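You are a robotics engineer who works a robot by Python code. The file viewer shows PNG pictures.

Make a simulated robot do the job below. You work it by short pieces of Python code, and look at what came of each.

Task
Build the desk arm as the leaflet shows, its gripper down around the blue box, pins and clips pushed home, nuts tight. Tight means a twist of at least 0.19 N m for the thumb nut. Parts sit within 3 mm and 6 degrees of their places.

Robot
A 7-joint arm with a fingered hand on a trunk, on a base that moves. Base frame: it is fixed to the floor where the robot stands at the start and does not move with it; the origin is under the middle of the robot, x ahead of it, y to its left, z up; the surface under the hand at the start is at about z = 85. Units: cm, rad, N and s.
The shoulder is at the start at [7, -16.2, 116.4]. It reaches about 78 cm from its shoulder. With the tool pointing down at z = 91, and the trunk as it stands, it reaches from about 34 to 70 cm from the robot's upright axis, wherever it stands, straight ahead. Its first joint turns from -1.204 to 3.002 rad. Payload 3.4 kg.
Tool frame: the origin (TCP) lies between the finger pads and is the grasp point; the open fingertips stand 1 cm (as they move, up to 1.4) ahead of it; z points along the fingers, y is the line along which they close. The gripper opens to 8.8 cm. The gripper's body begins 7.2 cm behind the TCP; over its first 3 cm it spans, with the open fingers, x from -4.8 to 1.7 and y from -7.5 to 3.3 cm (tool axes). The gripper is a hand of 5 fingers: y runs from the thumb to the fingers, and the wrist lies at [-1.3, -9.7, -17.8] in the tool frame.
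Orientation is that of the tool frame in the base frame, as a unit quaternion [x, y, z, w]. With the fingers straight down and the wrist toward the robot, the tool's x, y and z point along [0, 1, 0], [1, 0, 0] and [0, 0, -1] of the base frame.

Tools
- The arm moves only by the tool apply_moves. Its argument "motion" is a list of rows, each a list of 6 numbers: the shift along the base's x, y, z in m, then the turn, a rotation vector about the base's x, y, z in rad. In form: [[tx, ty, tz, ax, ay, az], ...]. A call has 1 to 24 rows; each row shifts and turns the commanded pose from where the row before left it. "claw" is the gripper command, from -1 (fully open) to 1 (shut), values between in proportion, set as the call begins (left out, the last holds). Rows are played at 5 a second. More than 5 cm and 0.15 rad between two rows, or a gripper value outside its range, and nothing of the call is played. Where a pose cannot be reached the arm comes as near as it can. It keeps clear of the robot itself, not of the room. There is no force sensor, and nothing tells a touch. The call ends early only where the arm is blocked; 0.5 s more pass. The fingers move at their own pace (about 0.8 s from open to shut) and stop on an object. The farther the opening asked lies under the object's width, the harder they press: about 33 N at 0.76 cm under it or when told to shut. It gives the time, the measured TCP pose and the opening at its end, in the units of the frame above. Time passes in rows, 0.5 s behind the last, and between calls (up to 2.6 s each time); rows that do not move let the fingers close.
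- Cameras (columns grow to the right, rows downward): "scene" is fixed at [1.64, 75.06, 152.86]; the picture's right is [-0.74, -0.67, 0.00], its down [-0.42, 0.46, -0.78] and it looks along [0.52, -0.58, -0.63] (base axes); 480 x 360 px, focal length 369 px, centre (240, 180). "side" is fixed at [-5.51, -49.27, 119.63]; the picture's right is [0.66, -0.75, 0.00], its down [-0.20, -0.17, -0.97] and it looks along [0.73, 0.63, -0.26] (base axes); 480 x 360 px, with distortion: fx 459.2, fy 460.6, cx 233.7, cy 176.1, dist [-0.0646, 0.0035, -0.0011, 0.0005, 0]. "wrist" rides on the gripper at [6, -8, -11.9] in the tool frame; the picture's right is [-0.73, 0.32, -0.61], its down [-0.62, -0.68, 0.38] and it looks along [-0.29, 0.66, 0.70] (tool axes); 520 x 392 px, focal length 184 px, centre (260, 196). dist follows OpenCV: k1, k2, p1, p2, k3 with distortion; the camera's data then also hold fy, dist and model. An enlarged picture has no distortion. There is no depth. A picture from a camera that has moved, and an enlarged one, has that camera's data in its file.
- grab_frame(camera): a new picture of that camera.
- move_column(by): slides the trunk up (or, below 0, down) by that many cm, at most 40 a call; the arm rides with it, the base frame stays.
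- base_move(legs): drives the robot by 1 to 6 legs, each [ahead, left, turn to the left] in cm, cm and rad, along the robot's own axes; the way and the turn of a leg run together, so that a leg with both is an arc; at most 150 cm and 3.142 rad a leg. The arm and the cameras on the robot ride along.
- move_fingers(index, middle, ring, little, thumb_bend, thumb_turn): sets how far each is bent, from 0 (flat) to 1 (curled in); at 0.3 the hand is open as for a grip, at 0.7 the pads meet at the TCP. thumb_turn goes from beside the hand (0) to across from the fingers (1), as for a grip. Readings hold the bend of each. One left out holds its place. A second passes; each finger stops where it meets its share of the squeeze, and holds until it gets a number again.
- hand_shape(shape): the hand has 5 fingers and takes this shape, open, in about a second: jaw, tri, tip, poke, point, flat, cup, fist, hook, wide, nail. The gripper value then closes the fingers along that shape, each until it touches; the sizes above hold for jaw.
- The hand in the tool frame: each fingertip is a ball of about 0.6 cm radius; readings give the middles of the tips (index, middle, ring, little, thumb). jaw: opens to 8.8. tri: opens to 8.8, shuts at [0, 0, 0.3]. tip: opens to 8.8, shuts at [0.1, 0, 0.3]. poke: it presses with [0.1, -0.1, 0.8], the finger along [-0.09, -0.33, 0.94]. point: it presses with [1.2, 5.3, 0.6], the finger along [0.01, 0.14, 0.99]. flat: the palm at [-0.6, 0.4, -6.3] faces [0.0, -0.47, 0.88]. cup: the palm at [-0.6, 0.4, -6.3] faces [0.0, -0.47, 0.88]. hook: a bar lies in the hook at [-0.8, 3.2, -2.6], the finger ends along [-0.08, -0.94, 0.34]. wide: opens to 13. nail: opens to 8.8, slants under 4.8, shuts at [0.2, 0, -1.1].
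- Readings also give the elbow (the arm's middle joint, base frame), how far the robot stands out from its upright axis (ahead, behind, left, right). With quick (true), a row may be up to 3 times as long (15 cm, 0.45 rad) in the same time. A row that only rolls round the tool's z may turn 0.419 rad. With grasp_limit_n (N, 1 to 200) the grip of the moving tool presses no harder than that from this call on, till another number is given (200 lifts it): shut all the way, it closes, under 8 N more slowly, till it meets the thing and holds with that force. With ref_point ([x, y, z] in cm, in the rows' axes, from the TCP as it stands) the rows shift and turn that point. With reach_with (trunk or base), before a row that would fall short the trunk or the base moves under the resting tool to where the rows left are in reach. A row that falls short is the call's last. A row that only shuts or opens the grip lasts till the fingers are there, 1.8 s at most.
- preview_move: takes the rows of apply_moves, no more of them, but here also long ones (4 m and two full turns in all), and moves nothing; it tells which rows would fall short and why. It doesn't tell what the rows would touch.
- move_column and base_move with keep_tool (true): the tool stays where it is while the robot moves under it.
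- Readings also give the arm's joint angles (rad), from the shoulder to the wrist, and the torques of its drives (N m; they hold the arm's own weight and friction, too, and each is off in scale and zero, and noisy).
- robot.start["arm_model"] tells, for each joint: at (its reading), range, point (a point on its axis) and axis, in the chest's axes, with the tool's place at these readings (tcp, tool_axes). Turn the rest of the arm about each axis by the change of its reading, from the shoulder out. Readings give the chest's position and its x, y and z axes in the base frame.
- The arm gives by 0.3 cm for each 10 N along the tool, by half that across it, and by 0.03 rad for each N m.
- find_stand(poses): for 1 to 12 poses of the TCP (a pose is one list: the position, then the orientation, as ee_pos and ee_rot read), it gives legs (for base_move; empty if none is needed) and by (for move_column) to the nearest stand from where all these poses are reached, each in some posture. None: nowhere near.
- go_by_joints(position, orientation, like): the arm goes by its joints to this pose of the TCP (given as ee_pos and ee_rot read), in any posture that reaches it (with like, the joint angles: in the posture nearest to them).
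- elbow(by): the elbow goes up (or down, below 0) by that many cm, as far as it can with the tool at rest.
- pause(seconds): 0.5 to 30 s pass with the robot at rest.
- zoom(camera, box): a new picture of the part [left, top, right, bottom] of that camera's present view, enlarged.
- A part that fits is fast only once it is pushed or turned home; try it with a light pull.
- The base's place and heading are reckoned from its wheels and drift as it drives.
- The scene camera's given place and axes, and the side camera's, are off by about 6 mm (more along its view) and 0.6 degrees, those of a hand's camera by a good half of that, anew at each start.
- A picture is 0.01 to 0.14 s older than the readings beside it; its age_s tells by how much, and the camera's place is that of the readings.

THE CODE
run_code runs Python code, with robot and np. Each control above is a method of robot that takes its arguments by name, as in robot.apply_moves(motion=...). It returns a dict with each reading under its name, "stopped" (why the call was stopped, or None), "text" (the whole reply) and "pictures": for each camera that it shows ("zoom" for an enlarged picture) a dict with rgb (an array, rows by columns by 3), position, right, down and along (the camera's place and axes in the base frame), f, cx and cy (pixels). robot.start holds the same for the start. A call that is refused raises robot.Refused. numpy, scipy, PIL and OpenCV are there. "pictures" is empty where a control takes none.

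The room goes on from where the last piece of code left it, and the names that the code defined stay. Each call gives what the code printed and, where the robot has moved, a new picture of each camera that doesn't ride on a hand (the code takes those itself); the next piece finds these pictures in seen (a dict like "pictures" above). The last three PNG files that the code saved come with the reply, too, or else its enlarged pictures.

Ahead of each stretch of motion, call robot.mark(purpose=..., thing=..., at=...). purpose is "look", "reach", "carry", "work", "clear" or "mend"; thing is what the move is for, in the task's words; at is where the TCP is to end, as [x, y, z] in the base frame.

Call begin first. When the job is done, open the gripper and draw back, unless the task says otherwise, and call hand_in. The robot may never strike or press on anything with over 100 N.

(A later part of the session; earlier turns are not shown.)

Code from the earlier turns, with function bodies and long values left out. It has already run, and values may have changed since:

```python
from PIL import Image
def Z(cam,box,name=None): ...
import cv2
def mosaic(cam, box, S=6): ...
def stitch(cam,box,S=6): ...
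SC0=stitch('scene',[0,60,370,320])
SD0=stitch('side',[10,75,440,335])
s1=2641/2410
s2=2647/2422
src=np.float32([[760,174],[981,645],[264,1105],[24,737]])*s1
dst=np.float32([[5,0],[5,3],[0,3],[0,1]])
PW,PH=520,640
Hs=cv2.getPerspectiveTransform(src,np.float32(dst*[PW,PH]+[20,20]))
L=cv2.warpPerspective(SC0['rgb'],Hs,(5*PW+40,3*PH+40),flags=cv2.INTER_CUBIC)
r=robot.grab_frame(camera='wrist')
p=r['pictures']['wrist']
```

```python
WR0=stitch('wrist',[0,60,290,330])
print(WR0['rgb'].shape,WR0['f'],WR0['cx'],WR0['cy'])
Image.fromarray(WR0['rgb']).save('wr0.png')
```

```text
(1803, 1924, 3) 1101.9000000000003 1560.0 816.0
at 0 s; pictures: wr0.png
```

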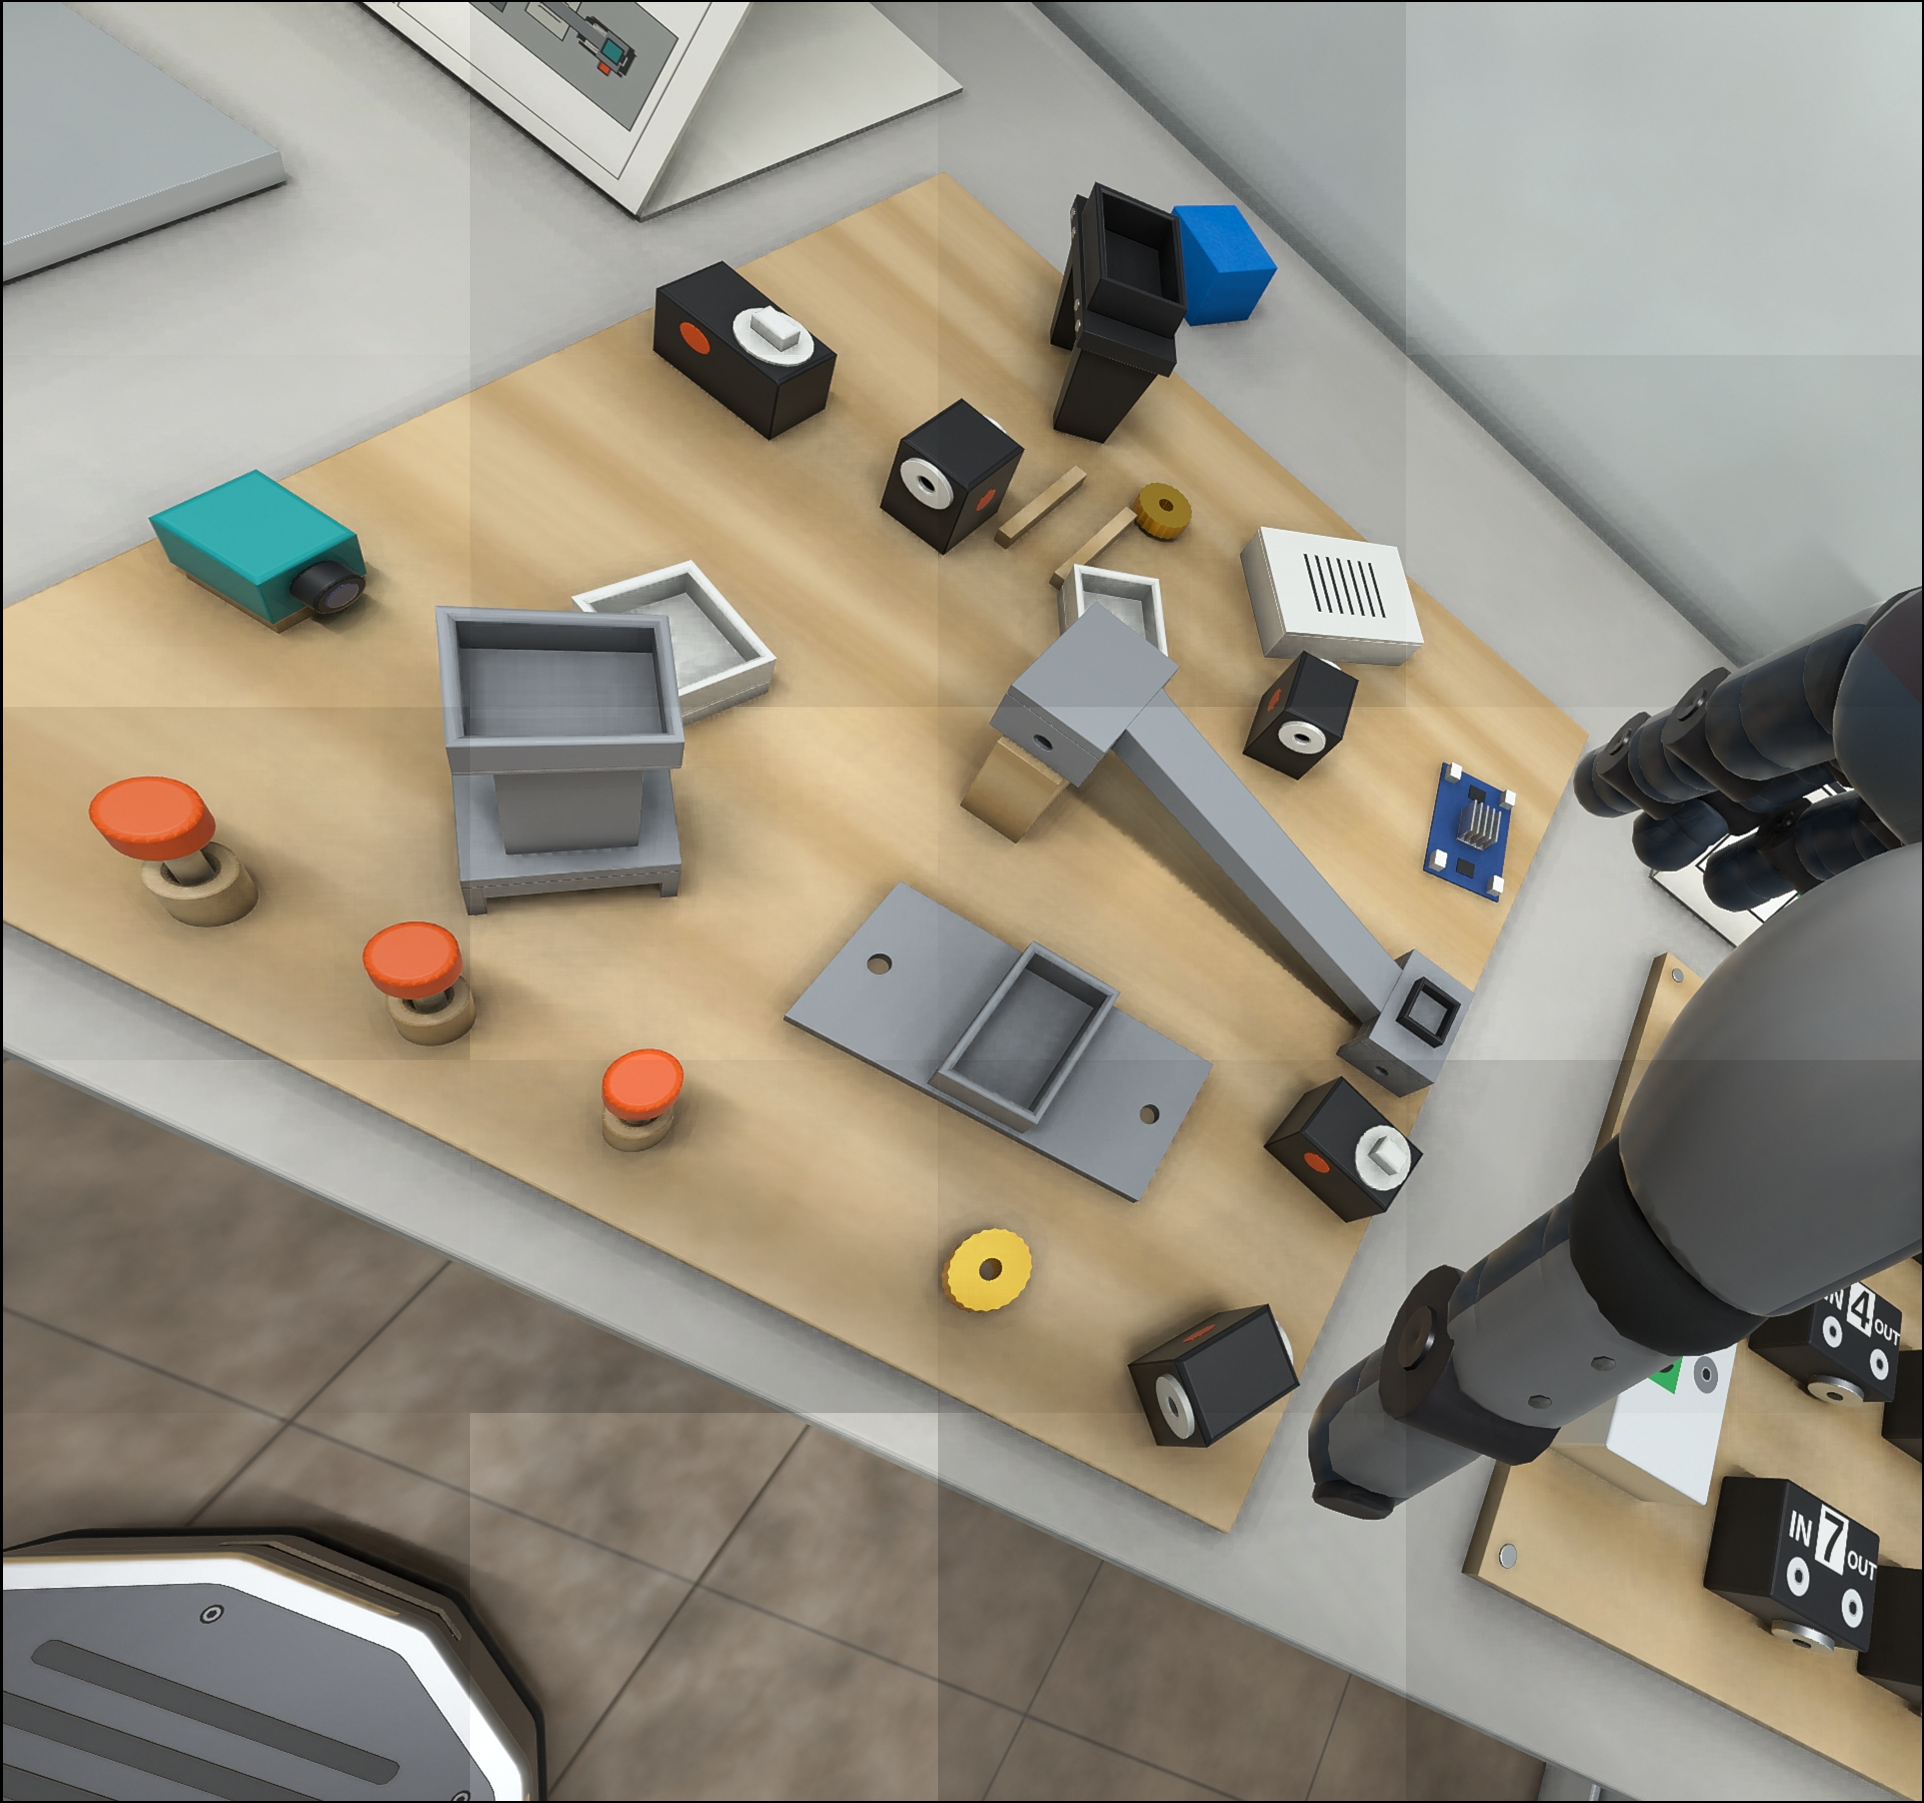

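View /workdir/runs/start0/wr0.png

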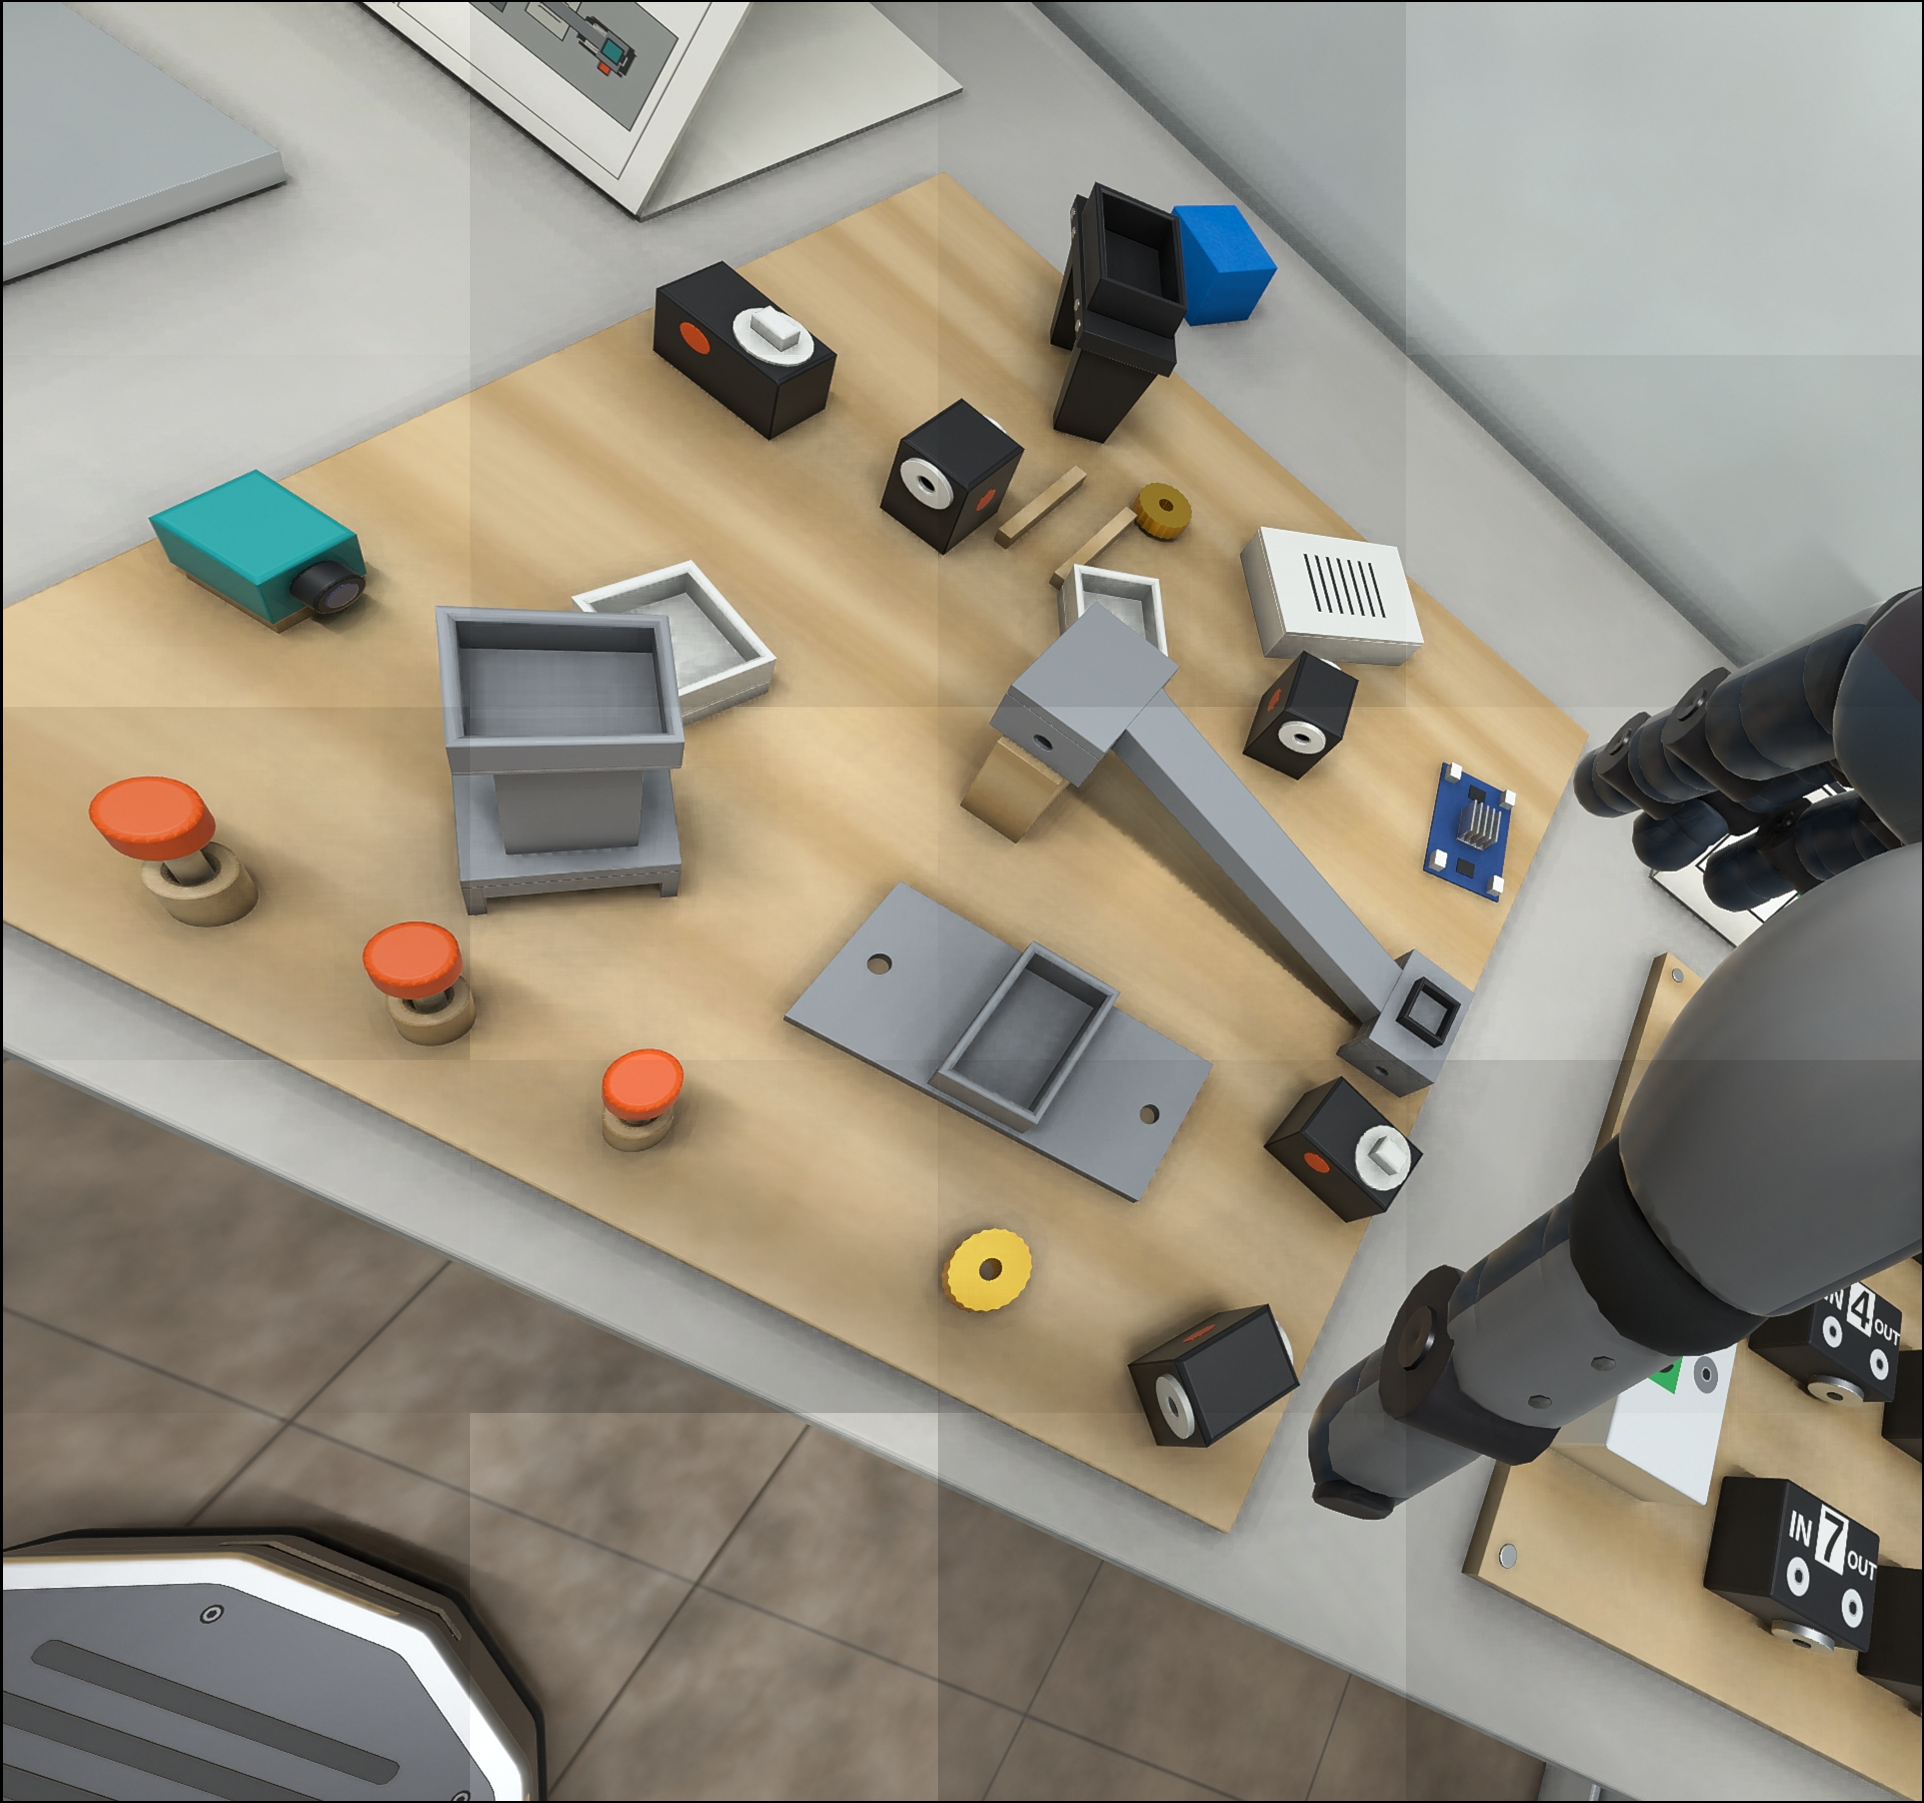

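```python
from scipy.spatial.transform import Rotation as Rot
from scipy.optimize import least_squares
np.set_printoptions(precision=3,suppress=True,linewidth=160)
def camR(c):
    M=np.array([c['right'],c['down'],c['along']]).T
    u,s,vt=np.linalg.svd(M); return u@vt
def proj(c,P):
    P=np.atleast_2d(P); q=(P-c['position'])@camR(c)
    return np.c_[c['cx']+c['f']*q[:,0]/q[:,2],c['cy']+c['f']*q[:,1]/q[:,2]]
def ray(c,uv):
    d=camR(c)@np.array([(uv[0]-c['cx'])/c['f'],(uv[1]-c['cy'])/c['f'],1.]); return d/np.linalg.norm(d)
def onz(c,uv,z):
    d=ray(c,uv); return c['position']+d*(z-c['position'][2])/d[2]
def tri(obs):
    A=np.zeros((3,3));b=np.zeros(3)
    for c,uv in obs:
        d=ray(c,uv);M=np.eye(3)-np.outer(d,d);A+=M;b+=M@c['position']
    P=np.linalg.solve(A,b)
    return P,[float(np.linalg.norm(proj(c,P)[0]-uv)) for c,uv in obs]
def adj(c,d):
    R=camR(c); R2=R@Rot.from_rotvec(d[3:6]).as_matrix()
    o=dict(c); o['position']=c['position']+R@d[:3]; o['right'],o['down'],o['along']=R2.T; return o
pts={
'B1':((1469,860),(617,920),None),'B2':((1894,486),(1679,1364),(1228,1532)),'B3':((1357,264),(2253,857),(1588,736)),'B4':(None,(1345,644),(945,172)),
'P1':((783,1378),(141,667),None),'P2':((1301,893),(587,815),None),'P3':((1033,743),(901,700),(279,151)),'P4':((499,1147),(459,585),None),
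'H1':((1566,566),(1271,978),(879,964)),'H2':((1661,483),(1553,1068),(1149,1113)),'N1':((1748,532),(1367,1113),(990,1269)),'N2':((1204,435),None,(1166,504)),
'S1':((865,1171),(296,646),None),'S2':((691,1043),(492,593),None),
'pin1':((1541,656),(821,787),(146,808)),'pin2':((1606,602),(939,827),(412,953)),'pin3':((1668,553),(1069,871),(643,1080)),
'bl1':((961,343),(1674,586),(1277,267)),'bl2':((902,349),(1622,566),(1235,206)),'bl3':((922,380),(1553,576),None),'bl4':((986,373),(1604,597),(1219,272)),
'fh1':((1469,432),(1387,737),(1043,742)),
'LF':((1003,650),(1108,695),(637,209)),'LF2':((250,1131),(541,545),None),'LF3':((747,109),(1316,83),None),
'hornA':((1149,541),(1191,655),(775,322)),'hornB':((1708,365),(1840,1003),(1387,1149)),
'cam1':((1339,676),(876,759),(256,470)),'cam2':((1379,700),(925,773),(357,534)),'cam3':((1343,724),(877,787),(257,585)),'cam4':((1305,698),None,(149,518)),
'cov1':((1222,321),(1855,718),(1397,547)),'cov2':((1309,320),(1900,768),(1423,642)),'cov3':((1314,391),None,(1263,628)),'cov4':((1224,392),(1665,722),(1261,527)),
'ft1':((1596,594),(1189,996),(785,1017)),'ft2':((1712,495),None,(1139,1200)),'ft3':((1632,461),(1634,1047),(1213,1065)),'ft4':(None,(1292,942),(903,883)),
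}
def obs_of(k,cs):
    return [(c,np.array(uv,float)*s) for c,uv,s in zip(cs,pts[k],(s1,s2,1)) if uv is not None]
for k in pts:
    P,e=tri(obs_of(k,[SC0,SD0,WR0])); print(k,P,np.round(e,1))
```

```text
B1 [41.438 19.659 85.251] [22.2 30.4]
B2 [ 41.988 -22.59   85.218] [27.3 25.5 37. ]
B3 [ 84.497 -21.822  85.058] [17.1 13.4 13.6]
B4 [83.088 20.841 84.768] [0.8 0.8]
P1 [42.756 57.85  86.122] [25.  20.8]
P2 [45.372 27.162 86.094] [21.  25.7]
P3 [61.9   28.541 86.184] [24.2 15.  21.2]
P4 [59.824 59.329 86.098] [20.5 16.5]
H1 [51.136 -1.783 85.909] [26.3 17.5 28. ]
H2 [ 51.928 -12.267  85.895] [25.6 19.7 26.3]
N1 [ 44.888 -10.623  86.662] [27.1 21.2 33.9]
N2 [75.221  2.938 86.784] [15.5 18. ]
S1 [46.623 50.818 87.738] [25.3 22.6]
S2 [57.063 51.679 87.804] [23.  20.1]
pin1 [43.474 11.365 91.494] [28.4 17.8 45.9]
pin2 [43.63   5.707 91.482] [28.7 18.7 42.3]
pin3 [43.756  0.053 91.452] [27.7 18.6 40. ]
bl1 [91.833  7.861 88.559] [16.5 10.4 10.1]
bl2 [93.029 11.433 88.835] [22.5 14.3 12.2]
bl3 [89.586 12.969 89.036] [16.4 20.6]
bl4 [87.886  9.217 88.619] [16.1 10.1  9.8]
fh1 [58.103 -1.07  92.081] [23.3 13.8 23.4]
LF [69.904 23.822 85.249] [18.2 10.  13.7]
LF2 [68.765 65.596 85.354] [20.6 15.5]
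LF3 [ 85.022  24.27  111.534] [13.3 13.5]
hornA [66.64  15.765 89.563] [20.4 11.4 16.1]
hornB [ 54.457 -20.113  89.496] [23.2 17.5 25. ]
cam1 [51.406 17.686 89.377] [28.  31.6 27.4]
cam2 [51.383 15.708 88.305] [ 5.8  6.4 13.4]
cam3 [50.582 17.309 87.297] [27.2  5.4 49.9]
cam4 [50.603 19.148 89.336] [46.8 81. ]
cov1 [82.671 -6.293 87.591] [18.4 13.2 13. ]
cov2 [ 78.639 -10.288  87.517] [18.9 14.4 13.9]
cov3 [72.436 -3.992 87.803] [17.2 20.5]
cov4 [77.145 -0.69  87.397] [14.1  8.7 12.3]
ft1 [48.245 -0.789 85.988] [28.2 17.7 33.3]
ft2 [ 49.135 -13.39   86.459] [20.8 32.8]
ft3 [ 54.806 -13.316  85.761] [23.1 16.8 23.3]
ft4 [53.086 -0.702 85.678] [1.8 1.8]
at 0 s; pictures: none, as the robot has not moved
```

```python
for k in ['cam1','cam2','cam3','cam4','cov3']: pts.pop(k,None)
keys=list(pts)
X0=np.concatenate([np.zeros(18)]+[tri(obs_of(k,[SC0,SD0,WR0]))[0] for k in keys])
def res(x):
    cs=[adj(c,x[6*i:6*i+6]) for i,c in enumerate([SC0,SD0,WR0])]
    r=[]
    Pm={k:x[18+3*i:21+3*i] for i,k in enumerate(keys)}
    for k in keys:
        for c,uv in obs_of(k,cs): r+=list((proj(c,Pm[k])[0]-uv)/1.5)
    sg=np.array([.4,.4,.7,.007,.007,.007]*2+[.22,.22,.35,.004,.004,.004])
    r+=list(x[:18]/sg)
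    for g in (['B1','B2','B3','B4'],['P1','P2','P3','P4'],['pin1','pin2','pin3'],['LF','LF2'],['hornA','hornB'],['N1','N2']):
        z=np.array([Pm[k][2] for k in g]); r+=list((z-z.mean())/0.03)
    return np.array(r)
sol=least_squares(res,X0,loss='soft_l1')
print(sol.x[:18].reshape(3,6))
D0=sol.x[:18].reshape(3,6).copy()
cs=[adj(c,D0[i]) for i,c in enumerate([SC0,SD0,WR0])]
for k in keys:
    P,e=tri(obs_of(k,cs)); print(k,P,np.round(e,1))
```

```text
[[ 0.704  0.113 -0.619 -0.007  0.009  0.001]
 [-0.033 -0.282  0.056 -0.001  0.002  0.004]
 [-0.012 -0.05   0.524 -0.003  0.001 -0.002]]
B1 [40.381 19.059 85.403] [1.2 1.7]
B2 [ 41.229 -22.843  85.291] [0.8 1.4 1.3]
B3 [ 82.926 -22.043  85.379] [0.8 1.1 0.8]
B4 [82.208 19.92  85.379] [1.2 1.2]
P1 [42.047 57.383 86.223] [1.4 1.1]
P2 [44.376 26.537 86.205] [0.1 0.1]
P3 [61.25  27.79  86.222] [0.2 0.4 0.5]
P4 [59.08  58.724 86.122] [1.5 1.2]
H1 [50.366 -2.235 86.076] [0.7 0.4 0.8]
H2 [ 51.083 -12.605  86.076] [0.9 1.7 0.6]
N1 [ 44.161 -10.97   86.773] [0.2 0.1 0.3]
N2 [74.019  2.391 86.743] [0.3 0.4]
S1 [45.864 50.267 87.805] [1.3 1.2]
S2 [56.278 51.049 87.827] [1.5 1.3]
pin1 [42.907 10.794 91.555] [0.3 0.7 1.3]
pin2 [43.022  5.185 91.564] [0.7 0.5 1.2]
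pin3 [43.11  -0.414 91.547] [0.2 0.4 0.6]
bl1 [90.414  7.155 88.74 ] [0.5 1.1 0.6]
bl2 [91.654 10.678 88.985] [5.6 3.1 3.3]
bl3 [88.068 12.153 89.028] [3.3 4.3]
bl4 [86.551  8.499 88.8  ] [1.5 1.4 0.5]
fh1 [57.188 -1.591 92.294] [0.2 0.1 0.4]
LF [69.08  23.05  85.345] [3.9 3.3 1.6]
LF2 [68.035 64.955 85.353] [0.4 0.3]
LF3 [ 83.911  23.301 111.341] [0.7 0.7]
hornA [65.754 15.023 89.705] [1.5 1.5 0.6]
hornB [ 53.523 -20.368  89.68 ] [1.9 2.7 3.6]
cov1 [81.242 -6.769 87.867] [0.5 0.7 0.4]
cov2 [ 77.254 -10.691  87.807] [0.7 1.4 0.7]
cov4 [75.873 -1.241 87.661] [5.3 4.9 3.1]
ft1 [47.529 -1.239 86.126] [2.  0.7 3.5]
ft2 [ 48.465 -14.077  85.744] [0.5 0.7]
ft3 [ 53.903 -13.643  85.968] [1.1 0.5 1.5]
ft4 [53.024 -0.956 86.054] [1.3 1.3]
at 0 s; pictures: none, as the robot has not moved
```

```python
from PIL import ImageDraw
def virt(c,P,half,size=600,up=(0,0,1)):
    """virtual pinhole camera at c looking at P, field half (cm at P)"""
    P=np.array(P,float); a=P-c['position']; d=np.linalg.norm(a); a/=d
    r=np.cross(a,up); 
    if np.linalg.norm(r)<0.15: r=np.cross(a,(1,0,0))
    r/=np.linalg.norm(r); dn=np.cross(a,r)
    v=dict(position=c['position'],right=r,down=dn,along=a,f=size/2/half*d,cx=size/2,cy=size/2)
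    K=lambda q:np.array([[q['f'],0,q['cx']-.5],[0,q['f'],q['cy']-.5],[0,0,1]])
    H=K(v)@camR(v).T@camR(c)@np.linalg.inv(K(c))
    v['rgb']=cv2.warpPerspective(c['rgb'],H,(size,size),flags=cv2.INTER_CUBIC)
    return v
def gam(im,g): return (255*(im/255.)**g).astype(np.uint8)
def row(vs,name,g=1):
    im=np.hstack([v['rgb'] if isinstance(v,dict) else v for v in vs]); Image.fromarray(gam(im,g)).save(name)
A,B,C=cs
row([virt(c,(53,37,86.5),8,800) for c in (A,B)],'a.png')
row([virt(c,(75,-17,86),4.5,560) for c in (A,B,C)],'b.png',.8)
row([virt(c,(77,-6,86.5),5.5,560) for c in (A,B,C)],'c.png',1.3)
```

```text
at 0 s; pictures: a.png, b.png, c.png
```

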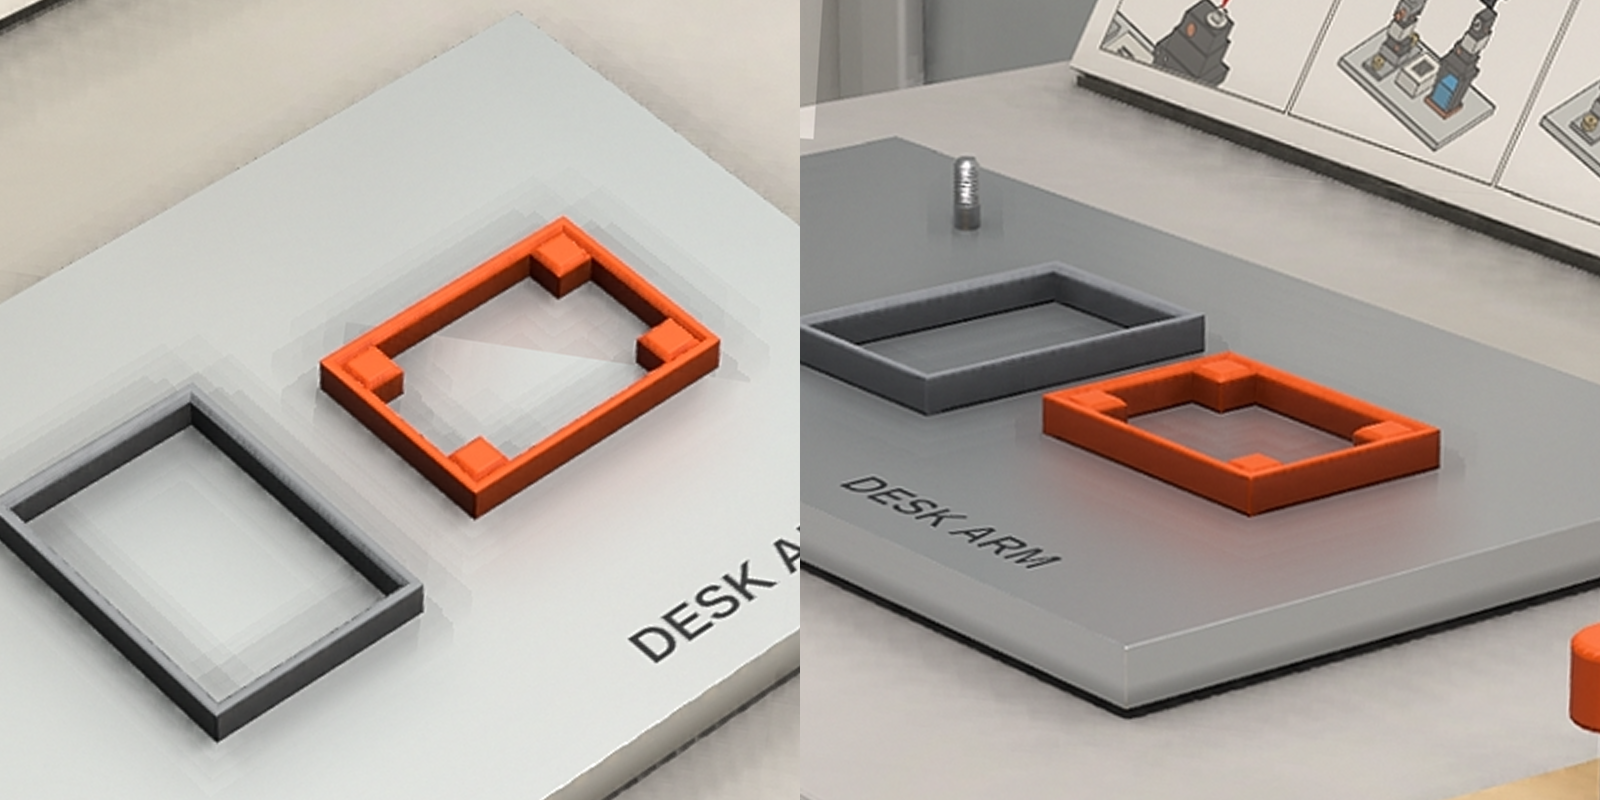

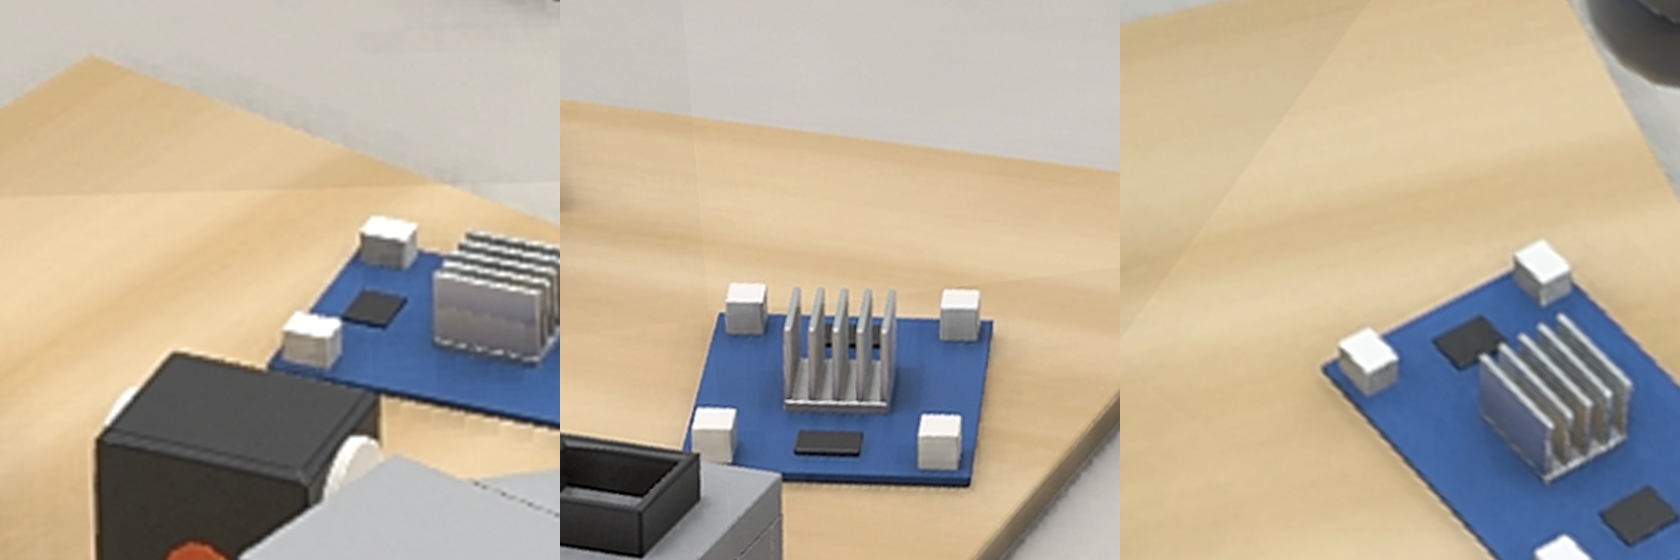

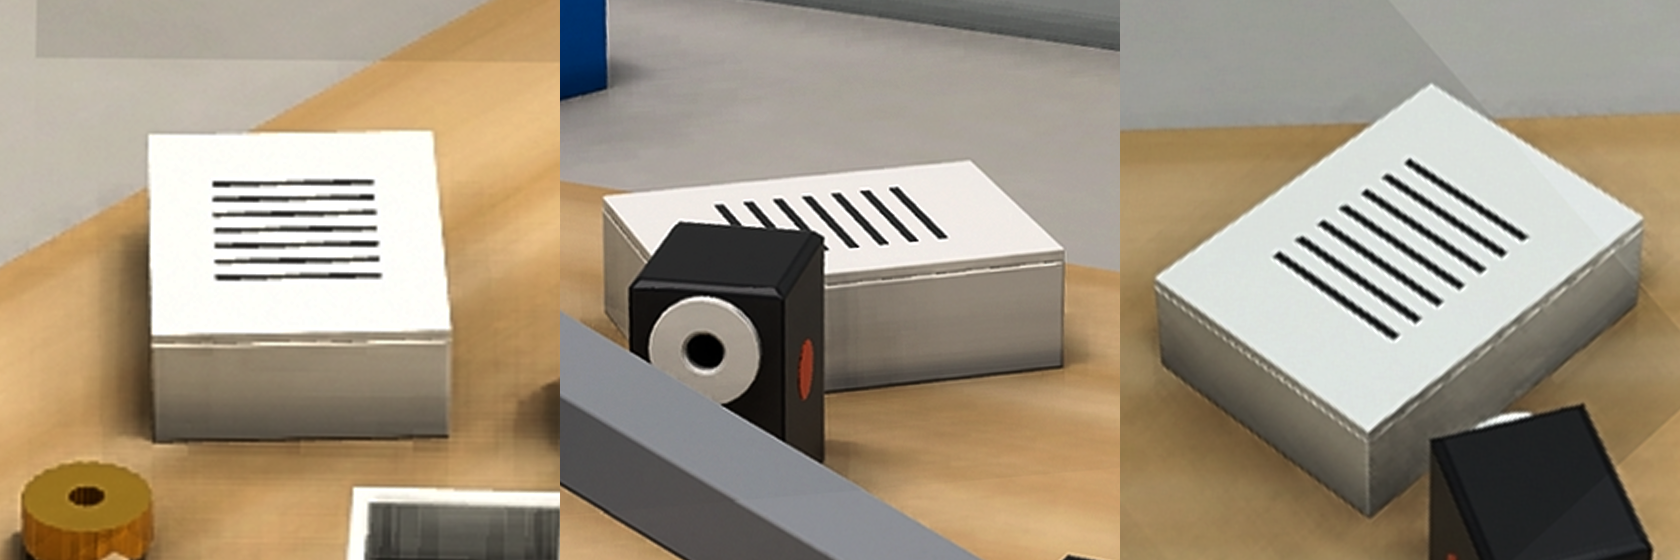

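```python
from scipy.ndimage import map_coordinates
def Rz(a): return Rot.from_rotvec([0,0,a]).as_matrix()
def TT(p,R=np.eye(3)):
    T=np.eye(4);T[:3,:3]=R;T[:3,3]=p;return T
def Tp(x,y,z,yawd): return TT([x,y,z],Rz(np.radians(yawd)))
def ap(T,P): return np.asarray(P)@T[:3,:3].T+T[:3,3]
def inv(T): return np.linalg.inv(T)
def yawof(T): return np.degrees(np.arctan2(T[1,0],T[0,0]))
def show(T):
    return '[%.2f %.2f %.2f] yaw %.1f up(%.3f %.3f)'%(*T[:3,3],yawof(T),T[0,2],T[1,2])
def box(sx,sy,z0,z1,cx=0,cy=0,R=None,n=7,e='all'):
    return dict(k='b',h=np.array([sx/2,sy/2,(z1-z0)/2]),T=TT([cx,cy,(z0+z1)/2],np.eye(3) if R is None else R),n=n,e=e)
def cyl(r,l,c,ax='z',n=16,e='all'):
    R={'z':np.eye(3),'x':Rot.from_rotvec([0,np.pi/2,0]).as_matrix(),'y':Rot.from_rotvec([-np.pi/2,0,0]).as_matrix()}[ax]
    return dict(k='c',h=np.array([r,r,l/2]),T=TT(c,R),n=n,e=e)
def psamp(p,eye):
    h=p['h'];n=p['n'];P=[];D=[]
    if p['e']=='none': return np.zeros((0,3)),np.zeros((0,3))
    if p['k']=='b':
        t=np.linspace(-.8,.8,n)
        for a in range(3):
            b,c=(a+1)%3,(a+2)%3
            for sb in(-1,1):
                for sc in(-1,1):
                    q=np.zeros((n,3));q[:,a]=t*h[a];q[:,b]=sb*h[b];q[:,c]=sc*h[c]
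                    if p['e']=='top' and (a==2 or q[0,2]<0): continue
                    if p['e']=='nobot' and (a!=2 and q[0,2]<0): continue
                    if p['e']=='notop' and (a!=2 and q[0,2]>0): continue
                    if p['e']=='z' and a!=2: continue
                    if p['e']=='y' and a!=1: continue
                    d=np.zeros((n,3));d[:,a]=1;P.append(q);D.append(d)
    else:
        th=np.arange(n)*2*np.pi/n
        for s in ((1,) if p['e'] in('top','nobot') else (-1,1)):
            P.append(np.c_[h[0]*np.cos(th),h[0]*np.sin(th),np.full(n,s*h[2])]);D.append(np.c_[-np.sin(th),np.cos(th),0*th])
        if h[2]>0.2 and p['e']!='top':
            e=ap(inv(p['T']),eye);a0=np.arctan2(e[1],e[0]);da=np.arccos(min(1,h[0]/max(1e-6,np.hypot(*e[:2]))))
            for a in(a0+da,a0-da):
                P.append(np.c_[np.full(5,h[0]*np.cos(a)),np.full(5,h[0]*np.sin(a)),np.linspace(-.6,.6,5)*h[2]]);D.append(np.tile([0,0,1.],(5,1)))
    P=np.vstack(P);D=np.vstack(D)
    return ap(p['T'],P),D@p['T'][:3,:3].T
def samp(prims,T,eye):
    e=ap(inv(T),eye);o=[psamp(p,e) for p in prims]
    return ap(T,np.vstack([a for a,b in o])),np.vstack([b for a,b in o])@T[:3,:3].T
def hidden(P,eye,occ):
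    hid=np.zeros(len(P),bool)
    for prims,T in occ:
        for p in prims:
            Ti=inv(T@p['T']);a=ap(Ti,P);d=ap(Ti,eye)-a;h=np.maximum(p['h']-.012,1e-4)
            d=np.where(abs(d)<1e-9,1e-9,d)
            t1=(-h-a)/d;t2=(h-a)/d;lo=np.minimum(t1,t2);hi=np.maximum(t1,t2)
            if p['k']=='c':
                A_=d[:,0]**2+d[:,1]**2;B_=a[:,0]*d[:,0]+a[:,1]*d[:,1];C_=a[:,0]**2+a[:,1]**2-h[0]**2
                q=B_*B_-A_*C_;s=np.sqrt(np.maximum(q,0))
                lo[:,0]=lo[:,1]=np.where(q>0,(-B_-s)/A_,9);hi[:,0]=hi[:,1]=np.where(q>0,(-B_+s)/A_,-9)
            hid|=(np.maximum(lo.max(1),0)<np.minimum(hi.min(1),1))
    return hid
def prep(c):
    if '_im' not in c: c['_im']=cv2.GaussianBlur((255*(c['rgb']/255.)**.6).astype(np.float32),(0,0),.8)
    return c['_im']
def match(c,prims,T,occ,rng,thr=2.0):
    P,D=samp(prims,T,c['position']);vis=~hidden(P,c['position'],[(prims,T)]+occ)
    uv=proj(c,P);t=proj(c,P+.05*D)-uv;t/=np.linalg.norm(t,axis=1)[:,None]+1e-12;nn=np.c_[-t[:,1],t[:,0]]
    dist=np.linalg.norm(P-c['position'],axis=1);sc=c['f']/np.median(dist)   # px per cm
    Rg=max(2.5,rng*sc);im=prep(c);H,W=im.shape[:2]
    vis&=(uv[:,0]>Rg+6)&(uv[:,0]<W-Rg-6)&(uv[:,1]>Rg+6)&(uv[:,1]<H-Rg-6)&((P-c['position'])@c['along']>1)
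    if 'mask' in c:
        ii=np.clip(uv.astype(int),0,[W-1,H-1]);vis&=~c['mask'][ii[:,1],ii[:,0]]
    idx=np.where(vis)[0]
    if len(idx)==0: return idx,np.zeros((0,2)),np.zeros((0,2)),sc
    s=np.arange(-Rg-1.5,Rg+1.6,.5);w=np.linspace(-1,1,5)*max(1.5,.06*sc)
    g=uv[idx,None,None,:]+s[None,:,None,None]*nn[idx,None,None,:]+w[None,None,:,None]*t[idx,None,None,:]-.5
    pr=np.stack([map_coordinates(im[...,k],[g[...,1],g[...,0]],order=1) for k in range(3)],-1).mean(2)
    gr=np.linalg.norm(pr[:,2:]-pr[:,:-2],axis=2);ss=s[1:-1]
    pk=np.zeros_like(gr,bool);pk[:,1:-1]=(gr[:,1:-1]>=gr[:,2:])&(gr[:,1:-1]>gr[:,:-2])
    score=np.where(pk,np.minimum(gr,40)**.7*np.exp(-.5*(ss/(Rg*.7))**2),0);j=score.argmax(1);i=np.arange(len(j));j=np.clip(j,1,gr.shape[1]-2)
    a,b,cc=gr[i,j-1],gr[i,j],gr[i,j+1];off=ss[j]+.5*np.clip(.5*(a-cc)/(a-2*b+cc-1e-9),-1,1)
    ok=(score.max(1)>0)&(b>thr)
    return idx[ok],(uv[idx]+off[:,None]*nn[idx])[ok],nn[idx][ok],sc
MODEL={};DIM={};POSE={};KIND={}
def prims_of(n,d=None): k=KIND[n]; return MODEL[k](**(d or DIM[k]))
def occs(skip=(),near=None): return [(prims_of(n),POSE[n]) for n in POSE if n not in skip]
def mv(T,x):
    T2=T.copy();T2[:3,3]+=x[:3];T2[:3,:3]=Rot.from_rotvec(x[3:6]).as_matrix()@T[:3,:3];return T2
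def fit(n,views,dof=(0,1,5),dims=(),rngs=(.3,.2,.12,.08),T=None,verbose=True,store=True,prior=None,prims=None):
    T=POSE[n].copy() if T is None else T.copy();k=KIND[n];d=dict(DIM[k]);oc=occs((n,));dof=list(dof);T0=T.copy()
    gp=(lambda dd:prims) if prims is not None else (lambda dd:MODEL[k](**dd))
    for rg in rngs:
        M=[match(c,gp(d),T,oc,rg) for c in views]
        def f(x):
            y=np.zeros(6);y[dof]=x[:len(dof)];T2=mv(T,y);dd=dict(d)
            for i,q in enumerate(dims): dd[q]+=x[len(dof)+i]
            pr=gp(dd);r=[]
            for c,(idx,uv,nn,sc) in zip(views,M):
                if len(idx): r.append(((proj(c,samp(pr,T2,c['position'])[0][idx])-uv)*nn).sum(1)/sc)
            r.append(x*np.r_[[.03 if q<3 else .1 for q in dof],[.05]*len(dims)])
            return np.concatenate(r)
        s=least_squares(f,np.zeros(len(dof)+len(dims)),loss='cauchy',f_scale=max(.02,rg/4),diff_step=None)
        y=np.zeros(6);y[dof]=s.x[:len(dof)];T=mv(T,y)
        for i,q in enumerate(dims): d[q]+=s.x[len(dof)+i]
    if store: POSE[n]=T;DIM[k]=d
    if verbose: print(n,show(T),{q:round(float(d[q]),2) for q in dims},'n',[len(m[0]) for m in M],'med %.3f'%np.median(abs(s.fun)))
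    return T
def over(c,names,P=None,half=5,size=420,g=.75,poses=None,extra=()):
    if isinstance(names,str): names=[names]
    poses=poses or [POSE[n] for n in names]
    if P is None: P=samp(prims_of(names[0]),poses[0],c['position'])[0];P=(P.min(0)+P.max(0))/2
    v=virt(c,P,half,size);im=np.ascontiguousarray(gam(v['rgb'],g))
    for n,T in zip(names,poses):
        pr=prims_of(n);Q,D=samp(pr,T,c['position']);ok=~hidden(Q,c['position'],[(pr,T)]+occs(names))
        for a,b in zip(proj(v,Q[ok]-.06*D[ok]),proj(v,Q[ok]+.06*D[ok])):
            cv2.line(im,tuple(((a-.5)*16).astype(int)),tuple(((b-.5)*16).astype(int)),(0,255,0),1,cv2.LINE_AA,4)
    for q in extra: cv2.circle(im,tuple(((proj(v,q)[0]-.5)*16).astype(int)),40,(255,0,255),1,cv2.LINE_AA,4)
    return im
# rough top corners
def rough(c,s,z,*uvs):
    P=np.array([onz(c,np.array(u)*s,z) for u in uvs]);print(P.mean(0).round(2),[ (round(float(np.linalg.norm(P[(i+1)%len(P)]-P[i])),2),round(float(np.degrees(np.arctan2(*(P[(i+1)%len(P)]-P[i])[1::-1]))),1)) for i in range(len(P))])
def t3(a,b,c):
    P,e=tri([(cc,np.array(u,float)*s) for cc,u,s in zip((A,B,C),(a,b,c),(s1,s2,1)) if u]);print(P.round(2),np.round(e,1));return P
print('gray');t3((941,1074),(481,697),None);t3((824,995),None,(0,0)) if 0 else 0
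rough(A,s1,86.9,(824,996),(940,1073),(1026,1004),(910,928))
print('orange');t3((1043,954),(539,701),None);t3((1141,869),(641,728),None);rough(A,s1,86.9,(966,906),(1043,954),(1141,869),(1066,828))
print('footsock');t3((1564,491),(1410,927),(1033,941));rough(C,1,87.7,(1033,941),(938,1068),(1035,1122),(1118,992))
print('pcb');rough(C,1,85.5,(1443,762),(1423,870),(1498,901),(1516,793))
print('cover');rough(C,1,87.8,(1261,527),(1280,622),(1423,642),(1397,547))
print('svA');t3((1089,566),None,(656,289));t3((1128,588),(1113,669),None);rough(C,1,89,(656,289),(778,382),(837,354),(723,262))
print('svB');rough(C,1,89,(1288,1127),(1386,1209),(1423,1154),(1342,1077));rough(B,s2,89,(1718,1010),(1848,1058),(1908,1033),(1778,984))
print('V1');t3((1221,453),None,(1023,449));rough(C,1,90,(901,438),(961,486),(1023,449),(962,399))
print('V2');rough(C,1,90,(1305,652),(1281,708),(1336,735),(1358,680))
print('V3');rough(C,1,90,(1177,1361),(1207,1445),(1299,1383),(1268,1305))
print('br1');t3((1385,568),(1128,777),(692,561));rough(A,s1,87.8,(1323,598),(1361,627),(1422,601),(1385,568))
print('br2');rough(A,s1,87.8,(1286,430),(1284,465),(1355,466),(1354,432))
print('upper');t3((1474,461),(1087,604),(668,617));rough(C,1,96,(437,606),(446,744),(684,741),(668,617))
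print('grip');t3((1036,331),(1519,501),(1180,217));rough(A,s1,94.5,(1036,331),(1028,361),(1124,364),(1130,334))
print('cam');rough(A,s1,89.3,(1305,698),(1343,724),(1379,700),(1339,676))
print('fore');t3((1385,379),None,(1099,601));t3((1458,409),(1347,678),(1008,689));rough(C,1,94.4,(1008,689),(1100,756),(1179,665),(1099,601))
t3((1621,378),(1823,971),(1367,1045));t3((1657,353),(1928,1005),(1435,1083))
print('blue');rough(A,s1,88.8,(902,349),(922,380),(986,373),(961,343))
```

```text
gray
[50.08 43.63 85.23] [17.8 17.7]
[51.73 42.55 86.9 ] [(6.98, -175.0), (4.9, -88.2), (7.18, 3.8), (5.05, 94.1)]
orange
[49.72 37.5  87.03] [1.2 1.3]
[50.19 31.02 87.16] [0.9 1. ]
[52.48 34.31 86.9 ] [(4.76, -175.7), (6.59, -85.2), (4.58, 5.7), (6.48, 93.3)]
footsock
[53.21 -5.62 87.97] [2.6 3.7 3.1]
[50.79 -7.39 87.7 ] [(5.18, -176.9), (3.48, -87.1), (5.22, 4.0), (3.4, 93.6)]
pcb
[ 71.7  -18.43  85.5 ] [(6.43, -162.7), (4.43, -71.5), (6.66, 15.8), (4.61, 111.2)]
cover
[76.65 -5.89 87.8 ] [(5.16, -137.7), (7.85, -48.4), (5.61, 44.3), (7.66, 134.9)]
svA
[65.54 18.61 89.  ] [23.5 31.9]
[64.31 18.03 88.89] [0.  0.1]
[65.6  15.75 89.  ] [(4.43, -88.4), (2.67, -2.4), (4.49, 90.4), (2.76, 179.0)]
svB
[ 53.49 -19.4   89.  ] [(4.95, -95.6), (2.65, -9.6), (4.51, 81.5), (2.94, 161.9)]
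[ 53.29 -19.73  89.  ] [(4.23, -94.3), (2.54, -12.6), (4.36, 83.5), (2.69, 170.4)]
V1
[68.3   6.75 90.09] [0. 0.]
[66.7   8.18 90.  ] [(2.49, -89.8), (3.32, -3.7), (2.7, 90.6), (3.3, -180.0)]
V2
[68.5  -8.01 90.  ] [(3.32, -168.2), (2.61, -73.1), (3.31, 11.0), (2.65, 106.6)]
V3
[ 44.54 -18.87  90.  ] [(2.64, -125.7), (3.35, -34.6), (2.68, 55.6), (3.29, 146.0)]
br1
[55.36  8.89 89.62] [16.1 21.6 39.5]
[55.06  8.97 87.8 ] [(3.17, 170.3), (3.98, -103.8), (3.48, -15.5), (4.32, 80.4)]
br2
[66.8  0.  87.8] [(3.74, 130.6), (4.12, -139.3), (3.63, -48.2), (4.05, 39.0)]
upper
[50.99  6.25 96.93] [1.2 3.1 2.3]
[48.76  6.74 96.  ] [(3.51, -133.5), (4.17, -43.7), (3.51, 46.7), (4.16, 136.2)]
grip
[80.53  9.23 94.31] [0.6 2.1 1.3]
[77.03  9.07 94.5 ] [(3.33, 130.1), (5.41, -141.3), (3.32, -50.0), (5.42, 38.6)]
cam
[49.68 17.7  89.3 ] [(2.66, 175.3), (2.53, -93.0), (2.66, -1.6), (2.39, 87.0)]
fore
[61.75  0.15 94.49] [3.2 4.6]
[56.86 -0.08 94.34] [5.1 6.1 5.7]
[59.2  -1.59 94.4 ] [(3.37, -88.8), (4.84, 1.5), (3.32, 90.2), (4.9, -179.1)]
[ 57.55 -17.86  88.33] [5.1 4.7 8.6]
[ 57.55 -21.3   88.49] [1.3 3.4 1. ]
blue
[89.46  9.44 88.8 ] [(4.07, 157.8), (3.87, -125.7), (4.1, -18.9), (3.64, 53.8)]
at 0 s; pictures: none, as the robot has not moved
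```

```python
row([virt(c,(49,6.7,91),7,560) for c in (A,B,C)],'a.png',.8)
row([virt(c,(77,9,90),6.5,560) for c in (A,B,C)],'b.png',.5)
row([virt(c,(59.5,-10.5,90),12,640) for c in (A,B,C)],'c.png',.8)
```

```text
at 0 s; pictures: a.png, b.png, c.png
```

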